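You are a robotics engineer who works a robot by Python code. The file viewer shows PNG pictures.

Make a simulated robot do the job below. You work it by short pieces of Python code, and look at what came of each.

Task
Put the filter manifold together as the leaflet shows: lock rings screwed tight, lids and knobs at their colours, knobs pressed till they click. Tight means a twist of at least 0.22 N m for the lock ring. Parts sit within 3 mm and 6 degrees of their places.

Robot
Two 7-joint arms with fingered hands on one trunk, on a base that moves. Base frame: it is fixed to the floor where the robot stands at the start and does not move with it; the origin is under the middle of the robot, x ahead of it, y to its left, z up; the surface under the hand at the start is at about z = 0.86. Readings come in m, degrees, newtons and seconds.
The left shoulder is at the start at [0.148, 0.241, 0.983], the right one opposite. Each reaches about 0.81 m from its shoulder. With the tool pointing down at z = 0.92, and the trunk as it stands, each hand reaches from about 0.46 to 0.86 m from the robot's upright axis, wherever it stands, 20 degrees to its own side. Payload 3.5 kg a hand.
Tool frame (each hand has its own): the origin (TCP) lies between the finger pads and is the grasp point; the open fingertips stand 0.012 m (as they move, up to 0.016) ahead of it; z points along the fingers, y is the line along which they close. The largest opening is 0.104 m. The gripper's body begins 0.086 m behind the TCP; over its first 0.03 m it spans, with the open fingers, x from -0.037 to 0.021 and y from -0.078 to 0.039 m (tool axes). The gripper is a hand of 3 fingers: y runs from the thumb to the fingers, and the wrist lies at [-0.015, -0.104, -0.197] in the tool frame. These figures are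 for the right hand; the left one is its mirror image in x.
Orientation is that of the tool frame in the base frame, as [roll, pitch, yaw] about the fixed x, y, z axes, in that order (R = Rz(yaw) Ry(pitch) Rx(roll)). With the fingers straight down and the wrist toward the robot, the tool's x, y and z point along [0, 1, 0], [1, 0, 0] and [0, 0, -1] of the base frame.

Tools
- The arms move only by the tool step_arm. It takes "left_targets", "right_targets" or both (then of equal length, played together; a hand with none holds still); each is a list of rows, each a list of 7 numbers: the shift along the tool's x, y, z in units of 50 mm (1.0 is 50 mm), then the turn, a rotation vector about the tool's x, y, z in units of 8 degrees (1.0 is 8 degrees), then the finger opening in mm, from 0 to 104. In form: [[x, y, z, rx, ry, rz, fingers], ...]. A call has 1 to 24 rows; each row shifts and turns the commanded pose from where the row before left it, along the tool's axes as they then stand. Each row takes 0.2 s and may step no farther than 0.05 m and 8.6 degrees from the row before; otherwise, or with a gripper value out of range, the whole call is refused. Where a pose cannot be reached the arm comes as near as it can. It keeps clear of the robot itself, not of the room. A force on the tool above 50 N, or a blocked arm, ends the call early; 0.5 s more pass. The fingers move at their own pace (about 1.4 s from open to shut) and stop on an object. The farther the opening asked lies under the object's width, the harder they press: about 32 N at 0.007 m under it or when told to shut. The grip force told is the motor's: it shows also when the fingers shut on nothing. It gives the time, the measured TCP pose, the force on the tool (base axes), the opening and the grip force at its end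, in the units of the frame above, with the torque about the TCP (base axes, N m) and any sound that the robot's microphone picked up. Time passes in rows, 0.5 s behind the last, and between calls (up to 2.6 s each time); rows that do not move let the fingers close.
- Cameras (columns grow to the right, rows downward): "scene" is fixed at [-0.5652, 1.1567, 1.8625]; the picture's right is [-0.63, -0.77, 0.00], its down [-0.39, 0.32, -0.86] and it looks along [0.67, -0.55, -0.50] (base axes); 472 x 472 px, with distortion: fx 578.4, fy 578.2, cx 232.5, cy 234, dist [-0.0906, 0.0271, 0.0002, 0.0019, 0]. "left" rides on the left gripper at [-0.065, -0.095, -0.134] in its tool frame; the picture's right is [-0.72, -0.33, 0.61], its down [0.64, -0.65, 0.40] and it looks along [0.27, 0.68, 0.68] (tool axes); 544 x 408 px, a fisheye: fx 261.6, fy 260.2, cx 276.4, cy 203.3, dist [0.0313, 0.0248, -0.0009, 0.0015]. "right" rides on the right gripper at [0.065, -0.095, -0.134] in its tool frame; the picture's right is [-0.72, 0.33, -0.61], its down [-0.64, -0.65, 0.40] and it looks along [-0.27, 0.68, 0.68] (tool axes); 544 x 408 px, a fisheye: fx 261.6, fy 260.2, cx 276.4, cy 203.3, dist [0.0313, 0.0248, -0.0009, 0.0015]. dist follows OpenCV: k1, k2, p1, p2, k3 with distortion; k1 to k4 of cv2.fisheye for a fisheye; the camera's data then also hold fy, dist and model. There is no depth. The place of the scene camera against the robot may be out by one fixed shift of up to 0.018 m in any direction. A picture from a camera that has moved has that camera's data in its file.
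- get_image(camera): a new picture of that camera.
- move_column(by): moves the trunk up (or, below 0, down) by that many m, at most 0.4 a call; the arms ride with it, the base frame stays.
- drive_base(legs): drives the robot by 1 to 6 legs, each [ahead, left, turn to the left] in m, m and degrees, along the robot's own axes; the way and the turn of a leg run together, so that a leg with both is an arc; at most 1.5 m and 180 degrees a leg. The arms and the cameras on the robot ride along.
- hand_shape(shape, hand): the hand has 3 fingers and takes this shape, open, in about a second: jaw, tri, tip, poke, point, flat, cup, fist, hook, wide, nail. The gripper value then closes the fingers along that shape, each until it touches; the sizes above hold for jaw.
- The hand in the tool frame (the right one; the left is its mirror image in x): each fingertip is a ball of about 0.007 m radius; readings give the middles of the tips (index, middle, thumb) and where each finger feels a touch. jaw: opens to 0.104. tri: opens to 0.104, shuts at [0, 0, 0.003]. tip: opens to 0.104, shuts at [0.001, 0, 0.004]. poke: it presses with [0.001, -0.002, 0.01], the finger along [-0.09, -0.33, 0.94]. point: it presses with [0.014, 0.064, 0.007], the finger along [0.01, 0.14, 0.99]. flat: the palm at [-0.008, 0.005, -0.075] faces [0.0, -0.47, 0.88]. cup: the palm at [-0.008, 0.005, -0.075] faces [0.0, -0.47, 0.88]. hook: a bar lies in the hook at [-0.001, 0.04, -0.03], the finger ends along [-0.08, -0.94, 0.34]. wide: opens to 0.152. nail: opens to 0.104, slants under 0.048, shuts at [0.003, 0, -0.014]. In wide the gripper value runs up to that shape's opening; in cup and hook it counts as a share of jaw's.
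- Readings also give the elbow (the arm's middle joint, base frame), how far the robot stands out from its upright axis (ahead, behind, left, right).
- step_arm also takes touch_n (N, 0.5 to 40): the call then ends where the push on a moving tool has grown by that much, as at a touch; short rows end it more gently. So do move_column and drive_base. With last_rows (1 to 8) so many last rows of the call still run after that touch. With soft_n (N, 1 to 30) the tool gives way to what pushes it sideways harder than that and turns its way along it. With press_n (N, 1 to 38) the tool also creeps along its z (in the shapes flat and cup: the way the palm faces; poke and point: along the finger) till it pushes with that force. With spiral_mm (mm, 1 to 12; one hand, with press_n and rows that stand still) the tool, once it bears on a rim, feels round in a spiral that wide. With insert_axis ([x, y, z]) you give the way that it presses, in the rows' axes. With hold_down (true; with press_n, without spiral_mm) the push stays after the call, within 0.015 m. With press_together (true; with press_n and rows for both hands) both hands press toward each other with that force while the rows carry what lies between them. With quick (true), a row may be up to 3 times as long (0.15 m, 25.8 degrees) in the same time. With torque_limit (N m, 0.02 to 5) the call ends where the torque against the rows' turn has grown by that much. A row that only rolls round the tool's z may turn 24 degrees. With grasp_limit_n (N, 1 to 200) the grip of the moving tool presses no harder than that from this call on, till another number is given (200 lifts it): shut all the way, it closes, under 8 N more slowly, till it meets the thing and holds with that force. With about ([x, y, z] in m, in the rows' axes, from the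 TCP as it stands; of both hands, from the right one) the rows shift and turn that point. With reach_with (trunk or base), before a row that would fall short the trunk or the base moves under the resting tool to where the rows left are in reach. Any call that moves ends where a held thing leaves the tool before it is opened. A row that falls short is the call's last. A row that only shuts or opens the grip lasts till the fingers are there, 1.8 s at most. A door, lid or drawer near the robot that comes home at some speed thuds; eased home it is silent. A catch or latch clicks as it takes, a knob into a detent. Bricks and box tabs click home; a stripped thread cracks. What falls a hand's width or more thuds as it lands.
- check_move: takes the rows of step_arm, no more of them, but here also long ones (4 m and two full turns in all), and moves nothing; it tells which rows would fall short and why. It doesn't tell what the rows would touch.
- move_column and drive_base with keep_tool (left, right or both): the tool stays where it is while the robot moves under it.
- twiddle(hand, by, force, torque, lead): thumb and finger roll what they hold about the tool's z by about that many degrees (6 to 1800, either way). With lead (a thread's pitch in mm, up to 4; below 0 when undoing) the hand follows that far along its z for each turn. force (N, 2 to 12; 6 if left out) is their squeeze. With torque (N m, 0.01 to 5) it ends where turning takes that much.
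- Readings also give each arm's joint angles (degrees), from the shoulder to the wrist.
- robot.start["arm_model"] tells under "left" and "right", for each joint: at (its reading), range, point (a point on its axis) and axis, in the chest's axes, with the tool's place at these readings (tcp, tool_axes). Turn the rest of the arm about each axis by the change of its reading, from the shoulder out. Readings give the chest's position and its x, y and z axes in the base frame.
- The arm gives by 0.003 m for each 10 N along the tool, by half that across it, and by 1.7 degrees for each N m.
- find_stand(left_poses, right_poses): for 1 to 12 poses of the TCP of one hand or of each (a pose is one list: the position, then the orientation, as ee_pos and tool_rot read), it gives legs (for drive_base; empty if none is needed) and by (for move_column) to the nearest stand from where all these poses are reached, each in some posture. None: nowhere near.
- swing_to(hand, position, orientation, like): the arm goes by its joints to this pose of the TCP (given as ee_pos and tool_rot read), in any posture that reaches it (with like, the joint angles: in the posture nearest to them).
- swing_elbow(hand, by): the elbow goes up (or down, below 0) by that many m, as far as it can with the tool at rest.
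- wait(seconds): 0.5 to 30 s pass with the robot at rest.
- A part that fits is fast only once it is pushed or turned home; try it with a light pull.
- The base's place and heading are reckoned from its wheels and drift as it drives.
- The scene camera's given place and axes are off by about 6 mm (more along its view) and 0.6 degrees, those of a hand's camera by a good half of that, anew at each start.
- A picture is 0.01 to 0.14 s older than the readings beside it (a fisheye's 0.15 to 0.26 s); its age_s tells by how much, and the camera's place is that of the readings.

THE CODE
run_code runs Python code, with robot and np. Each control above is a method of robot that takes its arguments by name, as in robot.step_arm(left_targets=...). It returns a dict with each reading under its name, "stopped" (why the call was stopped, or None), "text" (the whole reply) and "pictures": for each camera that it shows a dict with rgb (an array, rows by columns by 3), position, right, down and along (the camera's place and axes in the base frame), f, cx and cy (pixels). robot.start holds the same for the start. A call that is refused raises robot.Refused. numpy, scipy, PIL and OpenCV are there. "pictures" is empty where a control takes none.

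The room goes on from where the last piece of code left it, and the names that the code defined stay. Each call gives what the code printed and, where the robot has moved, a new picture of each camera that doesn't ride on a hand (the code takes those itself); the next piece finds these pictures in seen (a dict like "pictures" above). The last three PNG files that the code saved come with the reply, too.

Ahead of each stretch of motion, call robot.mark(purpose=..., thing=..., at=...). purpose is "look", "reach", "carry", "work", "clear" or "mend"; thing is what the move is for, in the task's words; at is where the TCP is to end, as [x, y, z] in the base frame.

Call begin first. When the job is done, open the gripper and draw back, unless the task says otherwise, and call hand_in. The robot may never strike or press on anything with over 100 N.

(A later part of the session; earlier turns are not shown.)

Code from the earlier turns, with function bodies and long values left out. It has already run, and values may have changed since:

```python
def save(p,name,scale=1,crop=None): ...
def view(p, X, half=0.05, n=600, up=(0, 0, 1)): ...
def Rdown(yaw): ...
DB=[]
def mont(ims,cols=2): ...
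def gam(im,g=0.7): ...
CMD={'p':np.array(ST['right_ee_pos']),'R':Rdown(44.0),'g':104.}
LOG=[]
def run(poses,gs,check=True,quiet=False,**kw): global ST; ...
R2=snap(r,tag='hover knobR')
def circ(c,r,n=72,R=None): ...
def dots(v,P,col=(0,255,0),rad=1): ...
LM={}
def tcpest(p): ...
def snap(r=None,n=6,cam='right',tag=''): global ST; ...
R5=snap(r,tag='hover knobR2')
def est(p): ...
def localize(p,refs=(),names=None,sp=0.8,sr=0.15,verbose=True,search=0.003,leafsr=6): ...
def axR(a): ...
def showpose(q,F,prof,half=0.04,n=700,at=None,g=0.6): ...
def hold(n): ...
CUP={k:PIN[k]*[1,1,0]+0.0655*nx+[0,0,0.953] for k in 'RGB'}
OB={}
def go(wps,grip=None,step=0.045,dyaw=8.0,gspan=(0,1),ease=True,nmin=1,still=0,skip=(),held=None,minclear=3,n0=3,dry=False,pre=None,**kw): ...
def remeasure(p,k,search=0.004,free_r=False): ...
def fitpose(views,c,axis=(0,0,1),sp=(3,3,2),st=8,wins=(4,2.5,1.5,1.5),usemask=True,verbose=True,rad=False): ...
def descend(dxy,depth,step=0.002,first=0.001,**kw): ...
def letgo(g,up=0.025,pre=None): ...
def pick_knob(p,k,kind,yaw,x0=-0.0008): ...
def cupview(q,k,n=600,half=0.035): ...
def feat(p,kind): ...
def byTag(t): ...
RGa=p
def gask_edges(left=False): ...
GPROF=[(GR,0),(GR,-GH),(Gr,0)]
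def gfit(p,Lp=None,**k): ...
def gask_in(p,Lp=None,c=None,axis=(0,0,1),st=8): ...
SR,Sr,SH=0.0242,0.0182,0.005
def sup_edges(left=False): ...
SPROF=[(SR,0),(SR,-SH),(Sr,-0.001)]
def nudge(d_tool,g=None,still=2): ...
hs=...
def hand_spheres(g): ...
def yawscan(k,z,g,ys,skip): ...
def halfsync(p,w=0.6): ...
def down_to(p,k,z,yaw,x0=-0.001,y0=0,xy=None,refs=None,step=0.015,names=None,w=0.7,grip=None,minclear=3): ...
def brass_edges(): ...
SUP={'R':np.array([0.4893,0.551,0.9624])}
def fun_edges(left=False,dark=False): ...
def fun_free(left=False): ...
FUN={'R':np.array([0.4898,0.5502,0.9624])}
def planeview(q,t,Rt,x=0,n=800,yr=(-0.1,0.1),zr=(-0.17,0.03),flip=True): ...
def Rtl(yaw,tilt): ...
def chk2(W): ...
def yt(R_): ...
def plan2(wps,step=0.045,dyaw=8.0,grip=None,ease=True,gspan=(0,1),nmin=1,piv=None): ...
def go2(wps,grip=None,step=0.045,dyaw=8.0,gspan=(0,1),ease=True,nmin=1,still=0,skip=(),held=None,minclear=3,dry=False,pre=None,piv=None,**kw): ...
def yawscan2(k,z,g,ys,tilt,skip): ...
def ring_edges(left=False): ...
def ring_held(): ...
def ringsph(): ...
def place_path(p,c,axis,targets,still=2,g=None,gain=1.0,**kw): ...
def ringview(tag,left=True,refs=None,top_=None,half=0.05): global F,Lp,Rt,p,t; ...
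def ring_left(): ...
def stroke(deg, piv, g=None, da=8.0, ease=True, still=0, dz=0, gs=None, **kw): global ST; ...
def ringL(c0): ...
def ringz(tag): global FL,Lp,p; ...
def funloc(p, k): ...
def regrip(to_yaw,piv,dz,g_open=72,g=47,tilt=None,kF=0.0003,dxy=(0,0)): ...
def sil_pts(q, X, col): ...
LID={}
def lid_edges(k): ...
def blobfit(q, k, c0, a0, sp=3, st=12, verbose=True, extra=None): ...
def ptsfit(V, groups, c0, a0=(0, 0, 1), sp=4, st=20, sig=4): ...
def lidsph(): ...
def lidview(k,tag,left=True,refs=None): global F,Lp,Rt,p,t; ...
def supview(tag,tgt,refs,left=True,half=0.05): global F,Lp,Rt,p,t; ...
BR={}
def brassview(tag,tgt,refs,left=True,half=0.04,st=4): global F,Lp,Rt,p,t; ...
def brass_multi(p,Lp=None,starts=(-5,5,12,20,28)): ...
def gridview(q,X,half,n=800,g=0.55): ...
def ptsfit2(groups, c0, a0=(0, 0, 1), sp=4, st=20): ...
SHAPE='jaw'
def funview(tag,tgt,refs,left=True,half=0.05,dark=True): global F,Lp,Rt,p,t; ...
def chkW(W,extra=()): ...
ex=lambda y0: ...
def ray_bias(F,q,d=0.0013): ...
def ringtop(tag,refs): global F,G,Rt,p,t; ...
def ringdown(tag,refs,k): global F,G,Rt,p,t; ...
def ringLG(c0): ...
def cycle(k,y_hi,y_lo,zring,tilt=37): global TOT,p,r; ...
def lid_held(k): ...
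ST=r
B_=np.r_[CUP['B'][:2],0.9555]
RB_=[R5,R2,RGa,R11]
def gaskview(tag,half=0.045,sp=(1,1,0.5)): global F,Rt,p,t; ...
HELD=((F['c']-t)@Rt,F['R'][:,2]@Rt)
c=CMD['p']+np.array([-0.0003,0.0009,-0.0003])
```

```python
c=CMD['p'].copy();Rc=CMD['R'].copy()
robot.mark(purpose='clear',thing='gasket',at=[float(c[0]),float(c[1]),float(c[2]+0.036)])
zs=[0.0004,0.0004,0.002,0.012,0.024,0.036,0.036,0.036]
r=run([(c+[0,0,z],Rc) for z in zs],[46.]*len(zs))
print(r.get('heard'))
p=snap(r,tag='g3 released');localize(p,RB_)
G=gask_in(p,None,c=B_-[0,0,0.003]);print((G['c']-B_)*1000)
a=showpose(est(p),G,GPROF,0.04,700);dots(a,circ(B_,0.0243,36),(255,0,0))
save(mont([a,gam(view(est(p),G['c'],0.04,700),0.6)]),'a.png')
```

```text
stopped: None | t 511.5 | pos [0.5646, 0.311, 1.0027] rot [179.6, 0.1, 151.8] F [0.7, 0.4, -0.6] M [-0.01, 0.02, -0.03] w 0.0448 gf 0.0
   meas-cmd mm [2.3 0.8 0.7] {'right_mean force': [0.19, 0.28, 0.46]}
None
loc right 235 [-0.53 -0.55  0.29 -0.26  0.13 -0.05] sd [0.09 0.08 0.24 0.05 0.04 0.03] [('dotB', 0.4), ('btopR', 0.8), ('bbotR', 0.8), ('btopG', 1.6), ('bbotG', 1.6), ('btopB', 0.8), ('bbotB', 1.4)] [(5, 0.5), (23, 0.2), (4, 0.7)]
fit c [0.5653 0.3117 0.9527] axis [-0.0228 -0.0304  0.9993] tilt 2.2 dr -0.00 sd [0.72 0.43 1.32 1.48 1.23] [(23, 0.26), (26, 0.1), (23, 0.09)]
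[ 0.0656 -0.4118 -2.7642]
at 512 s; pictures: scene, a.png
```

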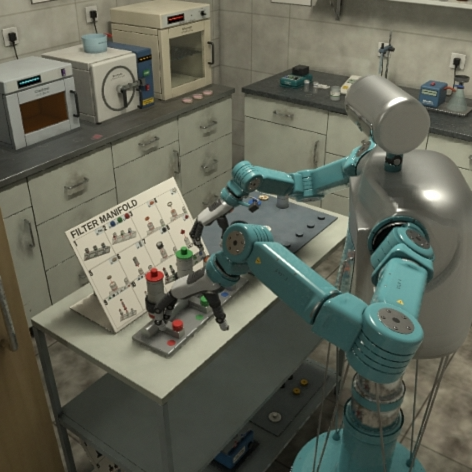

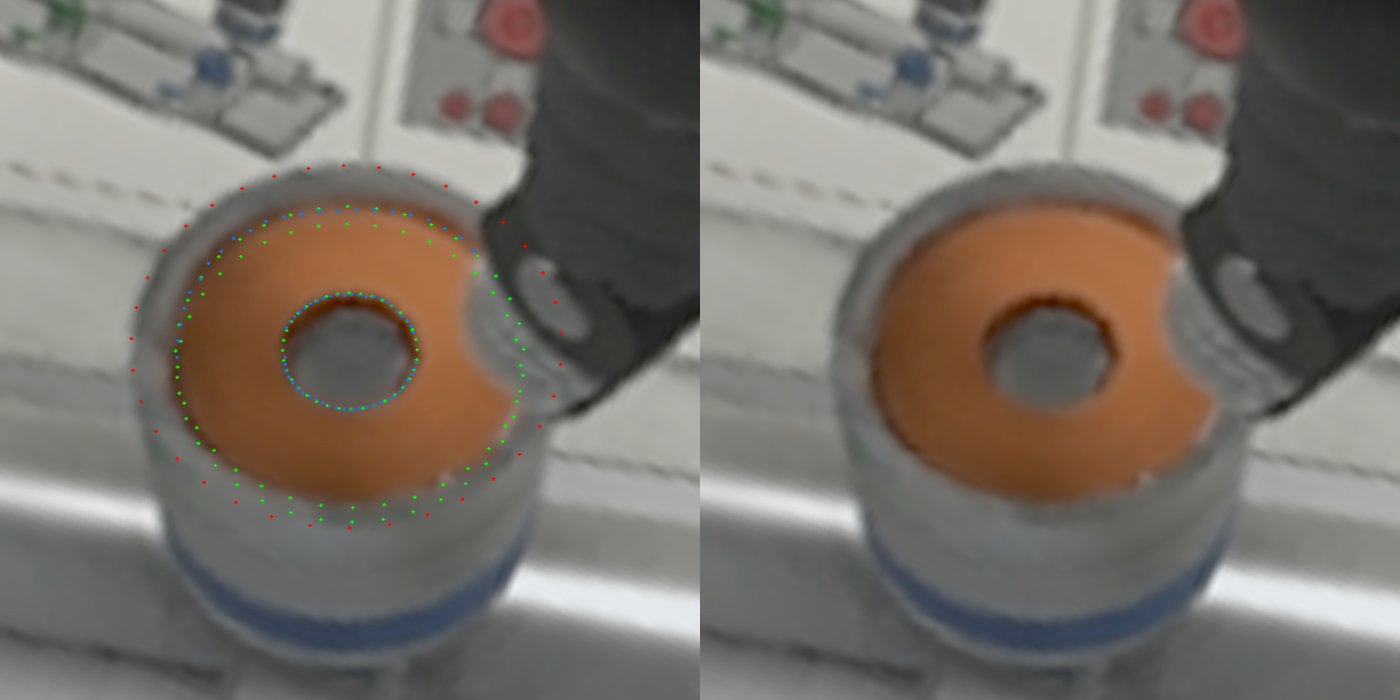

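```python
for d in DB[170:215]:
    if d['cam']=='right': print(d['id'],d['tag'],d['tcp'],np.round(yt(d['Rt']),1),(d['tips'][:,0]*1000).round(1),(d['tips'][:,1]*1000).round(1))
print('hs',hs if 'hs' in globals() else None)
go([(0.60,0.22,1.01,58),(0.6702,0.0107,0.97,50),(0.6702,0.0107,0.928,50)],grip=64,dry=True)
```

```text
171 hover brass2 [ 0.7897 -0.1207  0.9042] [52.5 -0.2] [ 1.  -8.6  0.8] [ 30.2  -4.1 -31.3]
172 at brass2 [ 0.7831 -0.1225  0.8684] [51.9 -0.2] [ 1.  -8.6  0.8] [ 30.2  -4.1 -31.3]
173 on mat brass2 [ 0.7856 -0.1224  0.8588] [51.9 -0.3] [ 1.4 -8.6  0.8] [ 31.6  -4.1 -31.3]
174 grip brass2 [ 0.7854 -0.1223  0.8587] [51.9 -0.3] [ 1.4 -8.6  0.8] [ 31.6  -4.1 -31.3]
175 grip brass2 [ 0.7855 -0.1225  0.8584] [51.9 -0.3] [ 2.1 -9.8  0.9] [ 22.   -3.6 -25.6]
176 brass over G [0.53   0.4346 0.9771] [60.   0.1] [ 1.8 -9.5  1.1] [ 21.2  -2.8 -23.7]
178 brass near G [0.5266 0.4275 0.9621] [59.9 15.9] [ 2.7 -8.9  1.1] [ 21.6  -4.3 -23.7]
180 brass near G2 [0.5289 0.4309 0.9641] [59.9 15.9] [ 2.7 -8.9  1.1] [ 21.6  -4.3 -23.7]
182 brass at G [0.5292 0.4301 0.9551] [59.9 15.9] [ 2.3 -8.9  0.3] [ 21.8  -4.3 -24.5]
184 brass G free [0.5282 0.4289 0.9891] [59.9 15.7] [ 1.2 -9.   1.2] [ 28.1  -3.6 -30.5]
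186 hover fun2 [ 0.7918 -0.0226  0.9644] [24.9 -0.1] [  6.6 -11.1  -0.2] [ 37.4  37.7 -37.8]
187 at fun2 [ 0.7936 -0.0208  0.9183] [24.9 -0.1] [  5.5 -10.4  -0.7] [ 34.4  35.7 -35.7]
188 grip fun2 [ 0.7949 -0.0218  0.9174] [25.   0.3] [  8.  -11.2  -0.8] [ 25.2  26.5 -24.4]
189 fun over G [0.5262 0.4265 1.0343] [60.  -0.2] [  6.7 -11.4   0.7] [ 24.4  25.8 -25.6]
191 fun near G [0.5251 0.4302 1.0162] [60.  -0.2] [  6.7 -11.4   0.7] [ 24.4  25.8 -25.6]
193 fun on G [0.5247 0.4312 1.0143] [60.  -0.2] [  4.7 -11.4   0.7] [ 24.8  25.8 -25.6]
195 fun G free [0.5237 0.4322 1.0683] [60.  -0.2] [  5.8 -11.   -1.3] [ 38.1  38.  -38.7]
197 hover ring3 [ 0.71   -0.1259  0.9265] [-9.7 40.2] [  5.7 -12.8  -0.4] [ 45.6  45.5 -46.6]
198 at ring3 [ 0.7068 -0.1344  0.8879] [-10.3  40.1] [  5.6 -11.    0. ] [ 43.5  45.  -44.9]
199 grip ring3 [ 0.7076 -0.134   0.8892] [-10.3  40.1] [  5.7 -11.3  -0.3] [ 33.8  34.  -33.8]
200 ring over G [0.5299 0.4322 1.0678] [83.9 35.7] [  6.6 -10.6   1.2] [ 32.7  33.2 -33.7]
201 ring on top G [0.528  0.4292 1.0397] [84.  37.5] [  6.6 -10.6   1.2] [ 32.7  33.2 -33.7]
202 ring down G [0.5329 0.4297 0.989 ] [84.  37.5] [  6.6 -10.6   0.1] [ 32.7  33.2 -34.2]
203 ring touch G [0.5289 0.4296 0.9733] [83.9 37.4] [  6.6 -10.9   1. ] [ 32.7  33.4 -34.1]
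205 screw G [0.5262 0.4292 0.973 ] [-35.4  37.7] [  6.1 -11.1  -0.2] [ 31.4  32.4 -34.1]
206 screw G [0.5277 0.433  0.9685] [-32.2  37.2] [  6.  -10.8   0.8] [ 32.7  34.3 -33.6]
208 screw G [0.5274 0.433  0.9705] [-30.   36.7] [  7.4 -10.5   1.1] [ 33.   34.4 -33.8]
209 screw G [0.5267 0.4336 0.9682] [-29.8  37.2] [  6.  -10.2   1.2] [ 34.1  35.  -32.1]
211 screw G [0.5282 0.4333 0.9683] [-29.6  36.9] [  7.  -11.1   0.7] [ 32.4  34.7 -32.9]
212 screw G [0.5275 0.4326 0.9678] [-29.5  36.9] [  5.9 -10.5   0. ] [ 32.9  34.2 -33.3]
213 screw G [0.5282 0.4338 0.9657] [-29.9  37. ] [  5.9 -11.1   0.9] [ 33.4  35.1 -33.1]
hs [[ 0.018   0.001   0.005   0.005 ]
 [ 0.0121  0.0151  0.005   0.005 ]
 [-0.002   0.021   0.005   0.005 ]
 [-0.0161  0.0151  0.005   0.005 ]
 [-0.022   0.001   0.005   0.005 ]
 [-0.0161 -0.0131  0.005   0.005 ]
 [-0.002  -0.019   0.005   0.005 ]
 [ 0.0121 -0.0131  0.005   0.005 ]
 [-0.002   0.001   0.029   0.005 ]]
rows 10 clearance {}
None
at 512 s; pictures: scene
```

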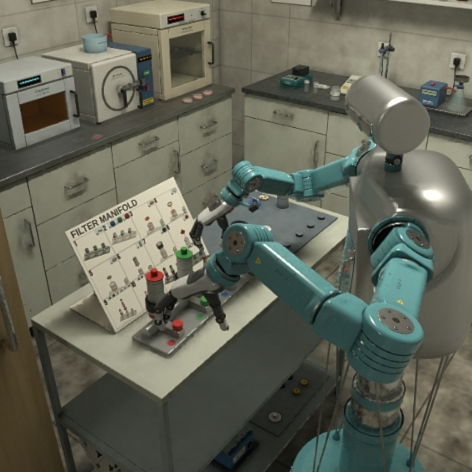

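```python
for d in DB[150:171]:
    if d['cam']=='right': print(d['id'],d['tag'],d['tcp'],np.round(yt(d['Rt']),1),(d['tips'][:,0]*1000).round(1),(d['tips'][:,1]*1000).round(1))
for d in DB[214:]:
    if d['cam']=='right': print(d['id'],d['tag'],d['tcp'],np.round(yt(d['Rt']),1),(d['tips'][:,0]*1000).round(1),(d['tips'][:,1]*1000).round(1))
sh=[ [l for l in s.split('\n') if l.startswith('right_shape') or l.startswith('clock')] for s in LOG]
prev=None
for x in sh:
    if x[1]!=prev: print(x);prev=x[1]
```

```text
150 gask over G [0.5223 0.4331 0.978 ] [61.6 -0. ] [  5.5 -10.1   0.2] [ 22.4  23.5 -24.4]
152 gask at G [0.5254 0.4341 0.9653] [61.7  0.1] [  5.5 -11.2   0.2] [ 22.4  23.7 -26.1]
154 gask at G2 [0.5218 0.4327 0.9672] [61.7  0.1] [  5.5 -10.7   0.2] [ 22.4  23.4 -26.1]
156 released gaskG [0.5234 0.4337 0.979 ] [61.7  0.1] [  6.1 -10.4  -0.3] [ 30.7  30.3 -31.3]
158 hover sup2 [0.6514 0.0839 0.9266] [50.4 -0.1] [  6.3 -11.2  -0.2] [ 38.9  38.3 -40. ]
159 at sup2 [0.6513 0.0835 0.9007] [49.9 -0.1] [  6.  -11.4  -0.3] [ 37.8  37.9 -39.9]
160 grip sup2 [0.6512 0.0833 0.9006] [49.9 -0.1] [  6.5 -10.8  -0.3] [ 29.1  29.4 -27.7]
161 sup over G [0.5271 0.4337 0.9996] [61.5 -0.2] [  6.5 -10.8  -0.3] [ 29.1  29.2 -27.7]
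163 sup near G [0.5248 0.4294 0.9872] [61.5 -0. ] [  6.5 -10.8  -0.3] [ 29.1  29.2 -27.7]
165 sup on G [0.5252 0.4299 0.9765] [61.5  0.1] [  6.5 -10.8  -0.3] [ 29.1  29.2 -27.7]
167 sup on G2 [0.5273 0.4304 0.9643] [61.5  0.1] [  6.5 -10.8  -0.3] [ 29.1  29.3 -27.7]
169 supG free [0.5264 0.4292 0.9943] [61.5  0.1] [  6.1 -11.3  -0.1] [ 35.5  35.3 -37.4]
215 screw G [0.5262 0.4336 0.968 ] [-23.7  37.2] [  6.5 -10.9  -0.6] [ 32.1  35.3 -33.2]
217 hover lidG [ 0.8636 -0.0131  0.9168] [-5.  -0.1] [  5.9 -11.5  -0.1] [ 27.7  26.7 -28.1]
218 at lidG [ 0.8636 -0.0143  0.8912] [-5.  -0.1] [  6.  -11.    0.6] [ 24.6  25.3 -26.2]
219 grip lidG [ 0.8617 -0.0138  0.8922] [-5.  -0.2] [  4.9 -10.9   1.4] [ 4.6 15.4 -7.3]
220 hover lidG b [ 0.8625 -0.0205  0.9093] [-5.  -0.1] [ 7.9 -9.   0.3] [ 23.8  23.9 -25.4]
221 at lidG b [ 0.8622 -0.0272  0.8921] [-5.2 -0.1] [ 7.9 -9.   0.3] [ 23.8  23.9 -25.4]
222 grip lidG b [ 0.8619 -0.0264  0.8935] [-5.2  0. ] [ 9.1 -9.2  0.5] [10.9 14.7 -9.8]
223 lid over G [0.5225 0.4267 1.0767] [40.1 -0.1] [ 7.8 -9.2  0.4] [ 11.9  14.7 -10.6]
224 lid near G [0.5251 0.4322 1.0673] [40.1 -0.1] [ 7.8 -9.2  0.4] [ 11.9  14.7 -10.6]
225 lid on G [0.5228 0.431  1.0545] [40.1 -0.1] [ 7.8 -9.2  1.3] [ 11.9  14.7 -11. ]
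227 hover gask3 [ 0.5817 -0.0122  0.9106] [61.9  0.6] [ 8.5 -9.1 -1.2] [ 34.7  34.6 -34.9]
228 at gask3 [ 0.5825 -0.0111  0.8816] [62.4  0.1] [ 9.4 -9.  -1.2] [ 33.4  33.2 -34.9]
229 at gask3 b [ 0.5835 -0.0108  0.8817] [62.4  0.1] [ 9.  -9.9 -0.4] [ 28.8  29.1 -30. ]
230 grip gask3 [ 0.5835 -0.0107  0.8817] [62.4  0.1] [ 9.1 -9.  -0.1] [ 23.3  24.  -23.3]
231 gask over B [0.5661 0.3139 0.9751] [61.8  0. ] [ 7.5 -9.   0.9] [ 23.6  24.  -24.6]
232 gask at B [0.5643 0.3101 0.9679] [61.8  0. ] [ 7.5 -9.   0.9] [ 23.6  24.  -24.6]
233 g3 over2 [0.565  0.31   0.9669] [61.8 -0.1] [ 7.5 -9.   0.9] [ 23.6  24.  -24.6]
234 g3 over3 [0.5648 0.3107 0.9667] [61.8 -0.1] [ 9.1 -8.8  0. ] [ 24.8  22.6 -23.1]
235 g3 released [0.5646 0.311  1.0027] [61.8 -0.1] [ 8.8 -7.3 -1.6] [ 30.1  30.1 -31.4]
['clock: 10.2', 'right_shape: jaw']
['clock: 141.9', 'right_shape: nail']
['clock: 162.2', 'right_shape: jaw']
['clock: 337.3', 'right_shape: nail']
['clock: 357.4', 'right_shape: jaw']
['clock: 480.8', 'right_shape: tri']
at 512 s; pictures: none, as the robot has not moved
```

```python
S3=LM['sup3']['c']
robot.mark(purpose='reach',thing='support',at=[float(S3[0]),float(S3[1]),0.8998])
r=go([(0.60,0.22,1.005,58),(0.662,0.04,0.965,51),(0.6702,0.0107,0.928,50)],grip=64,still=2)
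p=snap(r,tag='hover sup3');localize(p,[R5,R2,RGa])
Fm=remeasure(p,'sup3')
a=view(est(p),S3,0.05,700);
a=showpose(est(p),dict(c=Fm['c'],R=np.eye(3)),SPROF,0.05,700)
save(a,'a.png')
```

```text
rows 9 clearance {}
stopped: None | t 513.9 | pos [0.6713, 0.0102, 0.9271] rot [180.0, 0.1, 139.9] F [-0.3, 0.4, -0.2] M [-0.02, 0.02, -0.04] w 0.064 gf 0.0
   meas-cmd mm [ 1.1 -0.5 -0.9] {'right_mean force': [-0.3, -0.33, -0.06]}
loc right 236 [-1.53  0.55  0.17  0.24  0.08  0.15] sd [0.46 0.18 0.56 0.11 0.12 0.09] [('sup3', 0.4)] [(4, 0.2), (3, 0.2)]
sup3 shift mm [ 0.1 -0.   0. ] rms 0.13 n 0.72 r 24.29
at 514 s; pictures: scene, a.png
```

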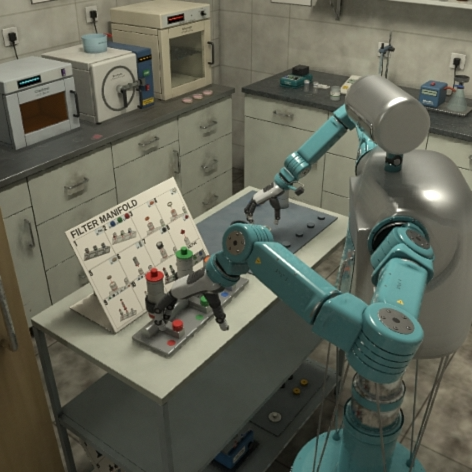

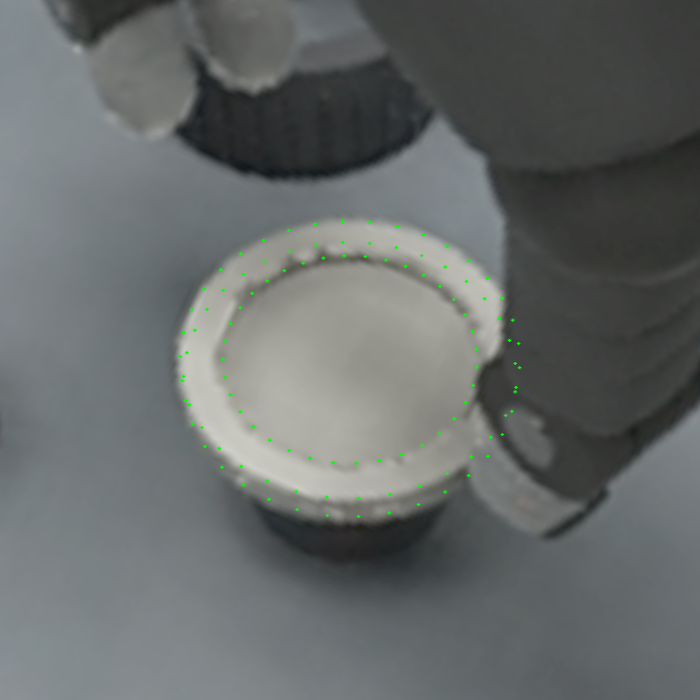

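```python
p,rel=down_to(p,'sup3',0.8998,50,x0=-0.0004,y0=0.0008,refs=[R5,R2,RGa],grip=61,step=0.011)
Fm=remeasure(p,'sup3');t,Rt=tcpest(p);print(((Fm['c']-t)@Rt*1000).round(1))
save(showpose(est(p),dict(c=Fm['c'],R=np.eye(3)),SPROF,0.05,700),'a.png')
```

```text
sup3 shift mm [ 0.1 -0.   0. ] rms 0.13 n 0.72 r 24.29
rows 4 clearance {'ring2': (12.9, 3, 6)}
stopped: None | t 515.2 | pos [0.6701, 0.0105, 0.9004] rot [180.0, 0.1, 139.9] F [1.2, 0.1, -1.1] M [0.04, 0.01, 0.01] w 0.0606 gf 0.0
   meas-cmd mm [0.7 0.2 0.6] {'right_mean force': [-0.45, -0.06, 0.04]}
loc right 237 [-0.1  -0.25  0.01  0.05  0.04  0.12] sd [0.64 0.7  0.56 0.11 0.15 0.13] [] [(4, 0.3), (4, 0.1)]
part in tool (mm) [0.1 0.5 0.6]
sup3 shift mm [0.3 0.3 0. ] rms 0.16 n 0.28 r 24.29
[0.1 0.8 1.1]
at 515 s; pictures: scene, a.png
```

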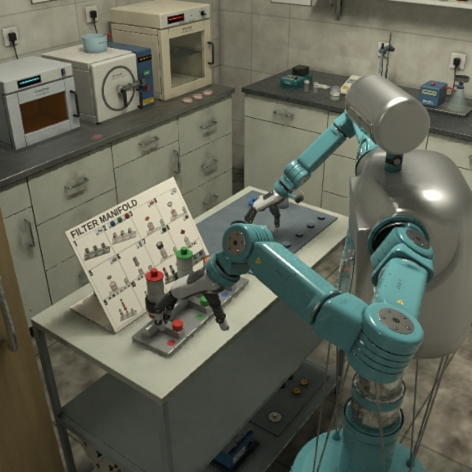

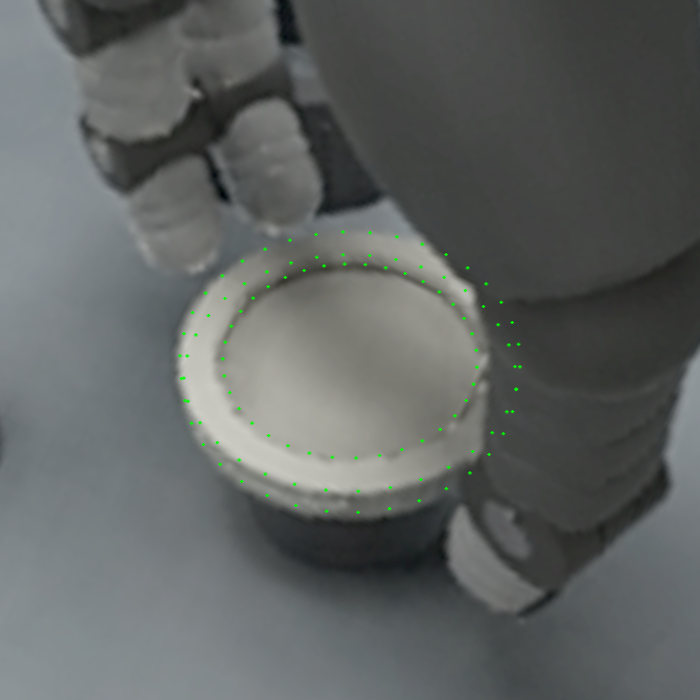

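```python
ps,_=hold(6)
r=run(ps,[56.,52.,48.,44.4,40.8,40.8])
p=snap(r,tag='grip sup3');localize(p,[R5,R2,RGa],[]);t,Rt=tcpest(p)
F=fitpose([(est(p),sup_edges(),0.4)],Fm['c'],(0,0,1),sp=(1.5,1.5,0.7),st=3,usemask=False)
print((F['c']-t)@Rt*1000,F['R'][:,2]@Rt,r['right_fingertips'])
save(showpose(est(p),F,SPROF,0.05,700),'a.png')
```

```text
stopped: None | t 517.3 | pos [0.6702, 0.0104, 0.9] rot [180.0, 0.1, 139.9] F [0.1, -1.1, 0.4] M [-0.02, -0.04, 0.02] w 0.0404 gf 4.8
   meas-cmd mm [0.8 0.1 0.2] {'right_mean force': [-0.24, -0.45, 0.31], 'right_touch': [[0.0082, 0.0235, 0.0052], [-0.0072, 0.024, 0.0038], [0.0003, -0.0237, 0.0038]]}
loc right 238 [-0.16 -0.08  0.23  0.07  0.02  0.16] sd [0.65 0.7  0.57 0.12 0.15 0.14] [] [(3, 0.2), (3, 0.2)]
fit c [0.6706 0.0116 0.8995] axis [-0.0237 -0.0208  0.9995] tilt 1.8 dr 0.00 sd [0.47 0.34 0.63 1.32 0.74] [(10, 0.23), (12, 0.2), (20, 0.18)]
[0.3646 1.3454 0.699 ] [ 0.0041 -0.0304 -0.9995] [[0.009, 0.0279, 0.0046], [-0.0085, 0.0282, 0.0026], [-0.0004, -0.0279, 0.0035]]
at 517 s; pictures: scene, a.png
```

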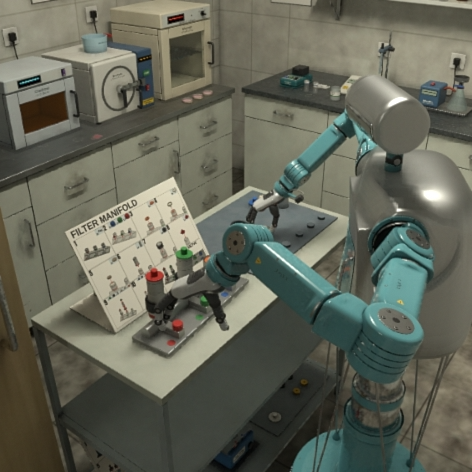

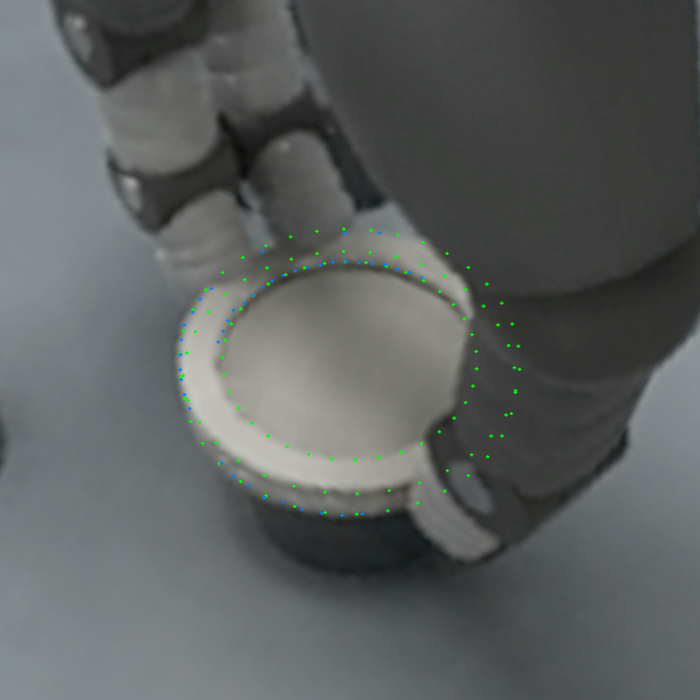

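```python
import re
def lg(s,k):
    m=re.search('^'+k+': (.*)$',s,re.M);return m.group(1) if m else None
for s in LOG:
    w=float(lg(s,'right_grip_width'));g=float(lg(s,'right_gripper_force'))
    if 0.038<w<0.046 and g>0: print(lg(s,'clock'),lg(s,'right_ee_pos'),w,g,lg(s,'right_touch'))
print(SH,SR,Sr,SPROF)
```

```text
11.4 [0.7018, 0.1918, 0.8807] 0.0421 0.1 None
17.0 [0.6926, 0.1385, 0.8801] 0.0438 0.1 None
29.8 [0.4601, 0.4663, 0.8904] 0.0384 0.1 None
46.2 [0.4236, 0.5269, 0.9396] 0.0395 0.1 None
49.7 [0.7382, 0.1517, 0.9235] 0.0457 0.1 None
56.2 [0.8188, 0.1168, 0.9163] 0.0424 0.1 None
76.3 [0.4618, 0.4121, 0.9382] 0.04 0.1 None
80.3 [0.6741, -0.2273, 0.9181] 0.0435 0.1 None
81.6 [0.6737, -0.2273, 0.8786] 0.0435 0.2 None
125.8 [0.633, 0.1573, 0.901] 0.0417 4.9 [[0.0054, 0.0245, 0.0041], [-0.0103, 0.0242, 0.0041], [0.0001, -0.0231, 0.0035]]
126.9 [0.6336, 0.1586, 0.939] 0.0425 7.5 [[0.004, 0.0237, 0.005], [-0.0104, 0.0232, 0.0041], [-0.0003, -0.0229, 0.0042]]
129.9 [0.4895, 0.5509, 0.9973] 0.0425 8.3 [[0.0043, 0.0243, 0.0049], [-0.0099, 0.0238, 0.0037], [-0.0002, -0.0233, 0.0042]]
131.0 [0.4868, 0.5508, 0.9806] 0.0425 8.2 [[0.0046, 0.0243, 0.0041], [-0.0092, 0.0241, 0.0037], [-0.0004, -0.0233, 0.0043]]
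133.2 [0.4859, 0.5514, 0.9634] 0.0424 8.3 [[0.0048, 0.0241, 0.005], [-0.0093, 0.023, 0.0037], [-0.0001, -0.0224, 0.0041]]
134.7 [0.4861, 0.5527, 0.9631] 0.0431 9.9 [[0.0035, 0.0236, 0.0059], [-0.011, 0.0233, 0.003], [-0.0006, -0.0234, 0.0037]]
143.1 [0.7015, -0.0546, 0.8647] 0.0444 0.2 None
144.4 [0.7003, -0.0541, 0.86] 0.0444 0.2 [-, -, [-0.0027, -0.0255, -0.0056]]
157.4 [0.4925, 0.5498, 0.9773] 0.0405 0.1 None
325.8 [0.6512, 0.0833, 0.9006] 0.0414 6.5 [[0.0056, 0.0236, 0.0055], [-0.01, 0.0245, 0.005], [0.0002, -0.0228, 0.0026]]
328.8 [0.5271, 0.4337, 0.9996] 0.0415 5.3 [[0.0054, 0.0243, 0.005], [-0.0079, 0.0238, 0.0045], [0.0009, -0.0214, 0.0036]]
330.0 [0.5248, 0.4294, 0.9872] 0.0421 4.8 [[0.0049, 0.0251, 0.0048], [-0.0081, 0.0246, 0.0054], [0.0005, -0.022, 0.004]]
332.0 [0.5252, 0.4299, 0.9765] 0.0416 6.6 [[0.0063, 0.0238, 0.0053], [-0.0097, 0.0243, 0.0053], [0.0005, -0.0219, 0.0026]]
334.4 [0.5273, 0.4304, 0.9643] 0.0421 8.0 [[0.0057, 0.0242, 0.0046], [-0.0088, 0.024, 0.0035], [0.0004, -0.0227, 0.0033]]
341.4 [0.7897, -0.1207, 0.9042] 0.0454 0.1 None
342.8 [0.7831, -0.1225, 0.8684] 0.0454 0.1 None
344.9 [0.7854, -0.1223, 0.8587] 0.0459 0.1 [[0.0044, 0.0271, -0.0058], -, [-0.0015, -0.026, -0.006]]
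474.2 [0.8636, -0.0131, 0.9168] 0.04 0.1 None
501.5 [0.5835, -0.0108, 0.8817] 0.0421 0.2 None
517.3 [0.6702, 0.0104, 0.9] 0.0404 4.8 [[0.0082, 0.0235, 0.0052], [-0.0072, 0.024, 0.0038], [0.0003, -0.0237, 0.0038]]
0.005 0.0242 0.0182 [(0.0242, 0), (0.0242, -0.005), (0.0182, -0.001)]
at 517 s; pictures: none, as the robot has not moved
```

```python
HELD=(np.array([0.0001,0.001,0.0008]),np.array([0,0,-1.]))
LM['sup3']['alive']=False;OB.pop('sup3');OB['st_s3']=[0.6702,0.0107,0.016,0.86,0.891]
c=CMD['p'].copy();tg=np.r_[B_[:2],B_[2]+0.043]-Rdown(62)@HELD[0]
robot.mark(purpose='carry',thing='support',at=[float(tg[0]),float(tg[1]),0.9635])
r=go([(c[0],c[1],0.920,50),(c[0],c[1],0.940,50)],step=0.014,ease=False,held=hs,skip=['st_s3'])
print(r.get('right_touch'))
if r['right_gripper_force']>3 and not r['stopped']:
    r=go([(0.655,0.055,0.985,52),(0.590,0.245,1.012,60),(tg[0],tg[1],tg[2],62)],step=0.04,held=hs,still=2,skip=['st_s3'])
    supview('sup over B',B_,RB_,left=False)
```

```text
rows 3 clearance {}
stopped: None | t 518.4 | pos [0.6697, 0.0117, 0.942] rot [180.0, 0.1, 139.9] F [-0.2, -0.5, -0.5] M [0.04, -0.01, -0.02] w 0.0422 gf 8.0
   meas-cmd mm [0.3 1.4 2. ] {'right_touch': [[0.0079, 0.0238, 0.004], [-0.007, 0.0239, 0.0033], [0.0003, -0.0224, 0.0041]]}
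[[0.0079, 0.0238, 0.004], [-0.007, 0.0239, 0.0033], [0.0003, -0.0224, 0.0041]]
rows 10 clearance {'cupB': (9.8, 9, 28)}
stopped: None | t 521.3 | pos [0.5664, 0.3112, 0.9987] rot [179.8, -0.1, 151.7] F [-0.1, -0.7, -0.2] M [0.02, -0.01, 0.0] w 0.0423 gf 8.6
   meas-cmd mm [ 1.5  0.  -0.6] {'right_mean force': [0.11, 0.34, -0.61], 'right_touch': [[0.0074, 0.023, 0.0051], [-0.0073, 0.0229, 0.0057], [0.0001, -0.0235, 0.0039]]}
loc right 239 [ 0.36  1.2   0.6  -0.24  0.11  0.12] sd [0.09 0.07 0.22 0.05 0.04 0.03] [('dotB', 0.3), ('btopR', 0.7), ('bbotR', 0.7), ('btopG', 1.2), ('bbotG', 1.7), ('btopB', 1.0), ('bbotB', 1.4)] [(6, 0.6), (22, 0.2), (5, 0.6)]
fit c [0.5672 0.3132 0.9985] axis [-0.0022 -0.019   0.9998] tilt 1.1 dr 0.00 sd [0.3  0.32 0.45 1.2  0.7 ] [(11, 0.39), (15, 0.11), (14, 0.12)]
[0.5668 0.3124 0.9993] [0.0205 0.927  0.7678] [-0.0056 -0.0189 -0.9998] off [ 1.9331  1.0946 43.0291] tip off [ 1.9991  1.6651 13.0346]
at 521 s; pictures: scene, a.png
```

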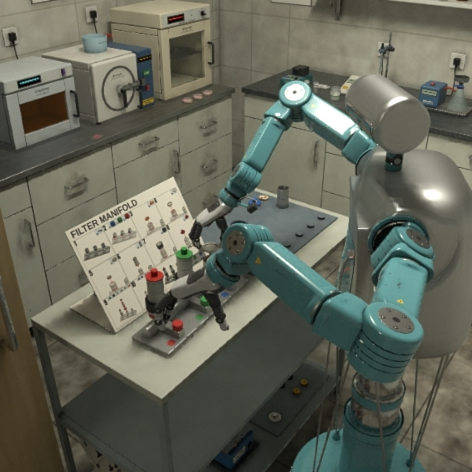

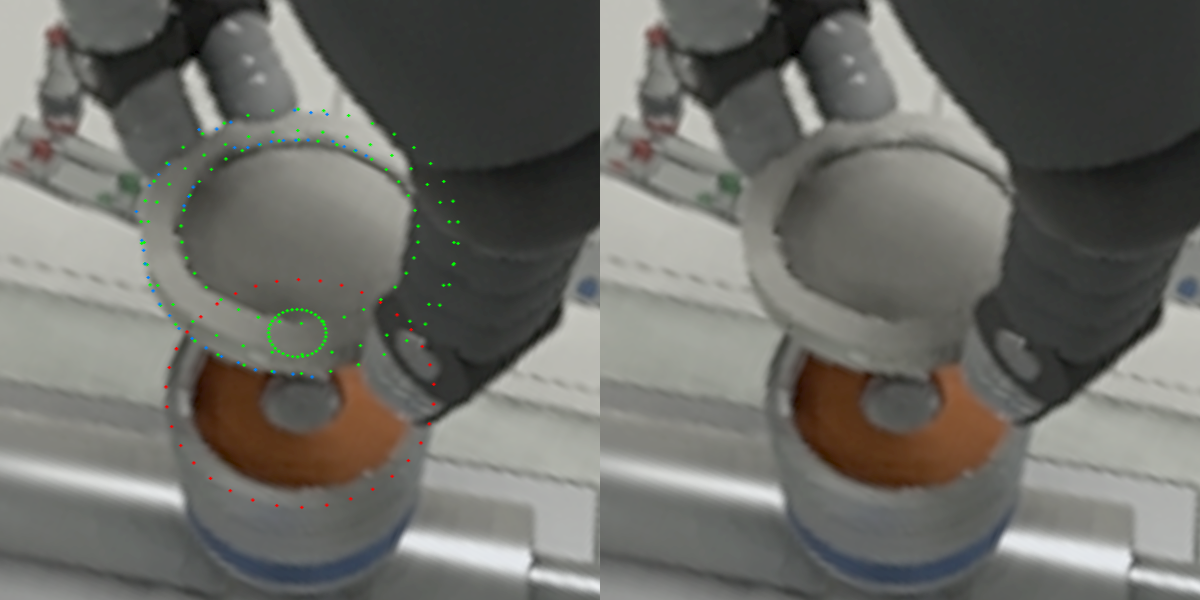

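```python
c=CMD['p']+np.array([-0.001,-0.001,0]);Rc=CMD['R'].copy()
ps=[(c+[0,0,z],Rc) for z in (-0.005,-0.010,-0.013,-0.013,-0.013)]
r=run(ps,[CMD['g']]*5)
supview('sup near B',B_,RB_,left=False)
```

```text
stopped: None | t 522.8 | pos [0.5661, 0.3114, 0.9859] rot [-180.0, 0.3, 151.8] F [0.3, 0.1, 0.1] M [0.0, -0.01, -0.01] w 0.0416 gf 5.9
   meas-cmd mm [ 2.2  1.2 -0.4] {'right_mean force': [-0.12, -0.04, -0.28], 'right_touch': [[0.0077, 0.0232, 0.0041], [-0.0075, 0.0233, 0.0032], [0.0005, -0.0234, 0.0035]]}
loc right 240 [ 0.08 -0.58  1.54 -0.18 -0.01  0.  ] sd [0.08 0.07 0.21 0.05 0.04 0.03] [('dotB', 0.3), ('btopR', 0.7), ('bbotR', 0.8), ('btopG', 1.5), ('bbotG', 1.7), ('btopB', 0.7), ('bbotB', 1.0)] [(7, 0.4), (23, 0.1), (5, 1.1)]
fit c [0.5661 0.3123 0.9866] axis [ 0.0003 -0.0045  1.    ] tilt 0.3 dr 0.00 sd [0.3  0.31 0.46 1.14 0.83] [(12, 0.3), (13, 0.19), (19, 0.18)]
[0.5662 0.3108 0.9874] [0.7591 1.2404 0.8122] [-0.0093 -0.0065 -0.9999] off [ 0.8524  0.1367 31.1179] tip off [0.8425 0.2707 1.1182]
at 523 s; pictures: scene, a.png
```

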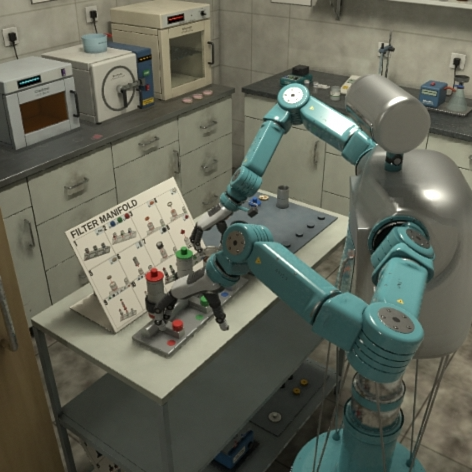

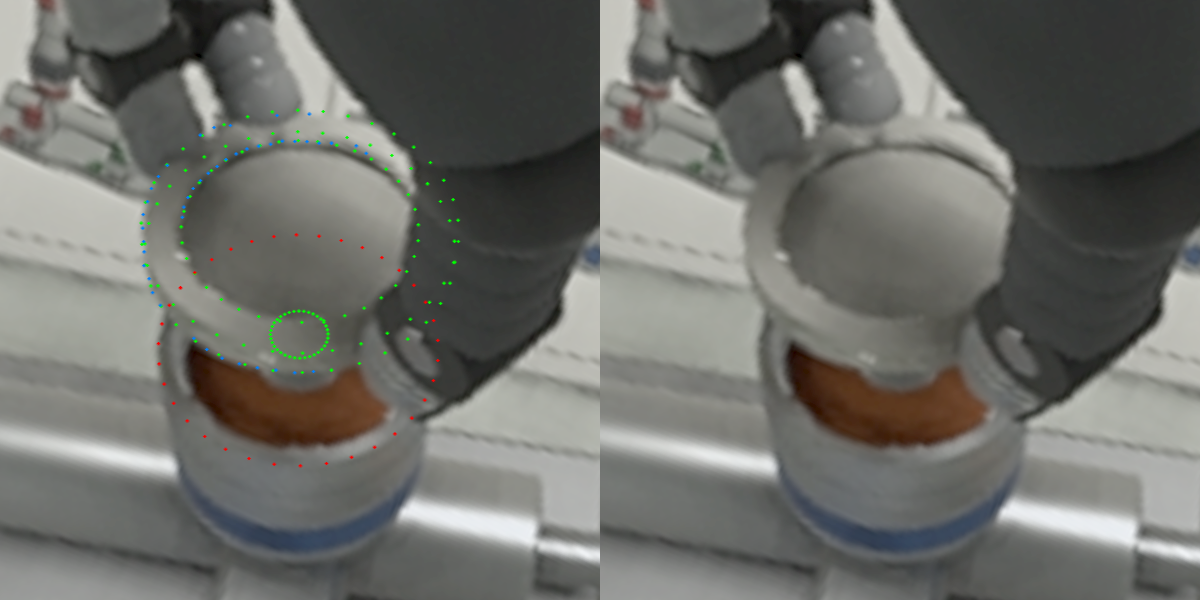

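```python
r=descend((-0.0005,0.0),0.0265,step=0.0025,touch_n=3.5)
supview('sup on B',B_,RB_,left=False)
```

```text
stopped: stopped in row 9 (right hand): the held thing left the tool; the commanded pose is now the measured one | t 525.0 | pos [0.5668, 0.31, 0.9718] rot [-180.0, 0.3, 151.8] F [-0.7, -0.1, 0.1] M [0.01, 0.02, -0.01] w 0.0409 gf 0.0
   meas-cmd mm [ 3.4 -0.2 12. ] {'stopped in row 9 (right hand)': 'the held thing left the tool; the commanded pose is now the measured one'}
sunk 14.1
loc right 241 [-1.32  1.   -0.14 -0.21  0.05  0.02] sd [0.08 0.07 0.2  0.05 0.03 0.03] [('dotB', 0.5), ('btopR', 0.7), ('bbotR', 0.6), ('btopG', 1.1), ('bbotG', 1.4), ('btopB', 0.8), ('bbotB', 0.8)] [(9, 0.3), (23, 0.2), (4, 1.1)]
fit c [0.5674 0.3121 0.971 ] axis [0.0899 0.0043 0.9959] tilt 5.2 dr -0.00 sd [0.34 0.42 0.46 1.4  0.94] [(10, 0.25), (9, 0.15), (9, 0.59)]
[0.5655 0.311  0.9717] [-1.1775  1.8881  0.6274] [-0.0834  0.0426 -0.9956] off [ 2.1648 -0.0273 15.5316] tip off [ -0.5325  -0.1555 -14.3466]
at 525 s; pictures: scene, a.png
```

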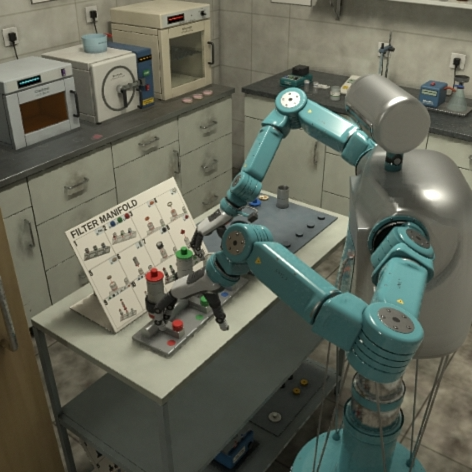

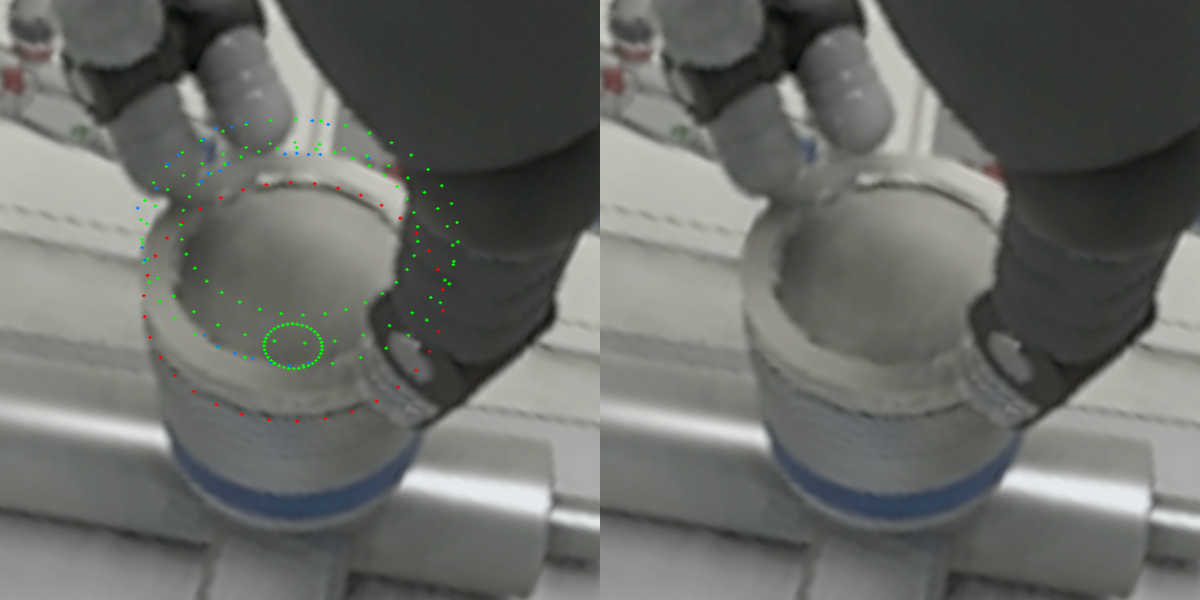

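```python
print(ST['text'][-600:])
F=fitpose([(est(p),sup_edges(),0.4)],B_+[0,0,0.0072],(0,0,1),sp=(1.5,1.5,2.5),st=4,usemask=False)
print((F['c']-B_)*1000)
a=showpose(est(p),F,SPROF,0.045,700);dots(a,circ(B_,0.0243,36),(255,0,0))
save(mont([a,gam(view(est(p),F['c'],0.045,700),0.6)]),'a.png')
```

```text
027, 0.0042], [-0.0091, 0.0269, 0.0039], [-0.0004, -0.0292, 0.0028]]
right_joint angles: [-62.1, 138.8, 40.5, 115.1, 44.0, -36.5, 83.7]
right_elbow: [0.5753, -0.0071, 1.3376]
right joints allow a turn about the tool's z of: [30.0, -20.0]
trunk travel left (down, up): [-0.358, 0.396]
robot x, y, heading: [0.0776, 0.1061, 44.2]
stands out: [0.559, 0.24, 0.6, 0.501]
chest position: [0.1009, 0.1256, 1.2647]
chest axes: [[0.7165, 0.6924, -0.0855], [-0.6949, 0.7191, 0.0], [0.0614, 0.0594, 0.9963]]
stopped in row 9 (right hand): the held thing left the tool; the commanded pose is now the measured one
fit c [0.565  0.3119 0.9634] axis [-0.0126 -0.0093  0.9999] tilt 0.9 dr 0.00 sd [0.77 0.7  1.32 1.26 1.12] [(15, 0.15), (15, 0.24), (12, 0.14)]
[-0.2186 -0.2     7.855 ]
at 525 s; pictures: a.png
```

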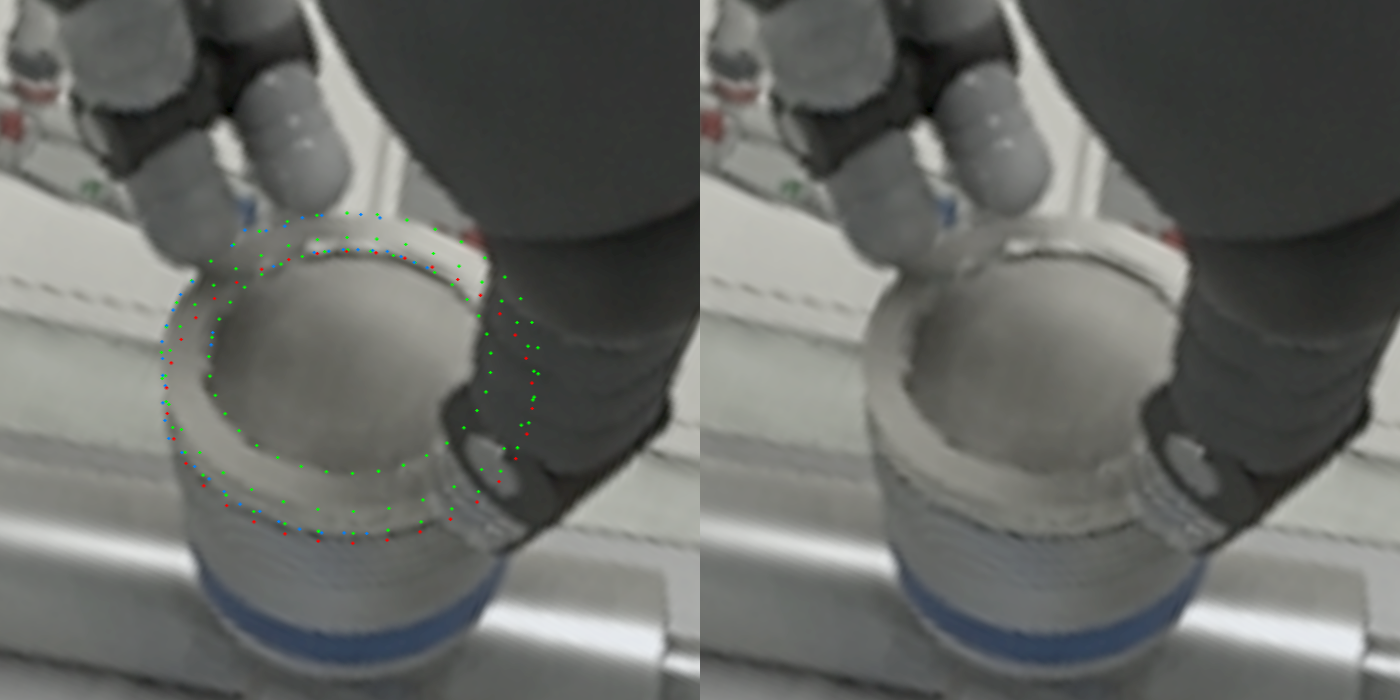

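```python
c=CMD['p'].copy();Rc=CMD['R'].copy()
robot.mark(purpose='clear',thing='support',at=[float(c[0]),float(c[1]),float(c[2]+0.025)])
r=run([(c+[0,0,z],Rc) for z in (0.002,0.010,0.020,0.025,0.025,0.025)],[48.,56.,58.,58.,58.,58.])
p=snap(r,tag='supB free');localize(p,RB_)
F=fitpose([(est(p),sup_edges(),0.4)],B_+[0,0,0.0072],(0,0,1),sp=(1.5,1.5,1.0),st=4,usemask=False)
print((F['c']-B_)*1000)
a=showpose(est(p),F,SPROF,0.045,700);dots(a,circ(B_,0.0243,36),(255,0,0))
save(mont([a,gam(view(est(p),F['c'],0.045,700),0.6)]),'a.png')
print(r['right_joint angles'],r['right_elbow'])
print(robot.start['arm_model']['right'])
```

```text
stopped: None | t 526.4 | pos [0.5669, 0.3115, 0.9986] rot [-180.0, 0.3, 151.8] F [0.3, 0.8, 0.7] M [0.0, 0.0, -0.02] w 0.0558 gf 0.1
   meas-cmd mm [0.1 1.5 1.8] {'right_mean force': [-0.22, -0.13, -0.19]}
loc right 242 [-0.87  0.32 -0.34 -0.18  0.02  0.04] sd [0.09 0.08 0.22 0.05 0.04 0.03] [('dotB', 0.4), ('btopR', 0.6), ('bbotR', 0.8), ('btopG', 1.5), ('bbotG', 1.4), ('btopB', 1.1), ('bbotB', 1.4)] [(5, 0.5), (22, 0.1), (4, 0.8)]
fit c [0.5655 0.3122 0.9628] axis [-0.0333 -0.0094  0.9994] tilt 2.0 dr 0.00 sd [0.45 0.48 0.88 1.83 1.28] [(14, 0.3), (11, 0.26), (15, 0.32)]
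[0.2324 0.1109 7.3438]
[-56.7, 139.0, 39.4, 116.4, 50.0, -36.0, 80.5] [0.5701, -0.012, 1.3582]
{'at': [161.1, 20.13, -70.56, 81.0, 99.27, -115.17, 65.08], 'range': [[-66.0, 170.0], [-23.0, 147.0], [-147.0, 147.0], [2.0, 144.0], [-164.0, 164.0], [-115.0, 115.0], [-172.0, 172.0]], 'point': [[0.02, -0.1735, 0.0], [0.02, -0.2405, 0.0], [0.0475, -0.2717, 0.0804], [0.1057, -0.3189, 0.2798], [0.1011, -0.2595, 0.3521], [0.0709, -0.1042, 0.4559], [0.1176, -0.1042, 0.4269]], 'axis': [[0.0, -1.0, 0.0], [0.9461, 0.0, -0.3239], [0.3041, -0.3442, 0.8883], [-0.9293, -0.3124, 0.1971], [-0.1595, 0.8206, 0.5488], [0.4785, -0.422, 0.77], [0.8493, -0.0001, -0.5279]], 'slides': [False, False, False, False, False, False, False], 'tcp': [0.2394, -0.0891, 0.3096], 'tool_axes': [[0.0005, 1.0, 0.0005], [0.9327, -0.0006, 0.3606], [0.3606, 0.0003, -0.9327]]}
at 526 s; pictures: scene, a.png
```

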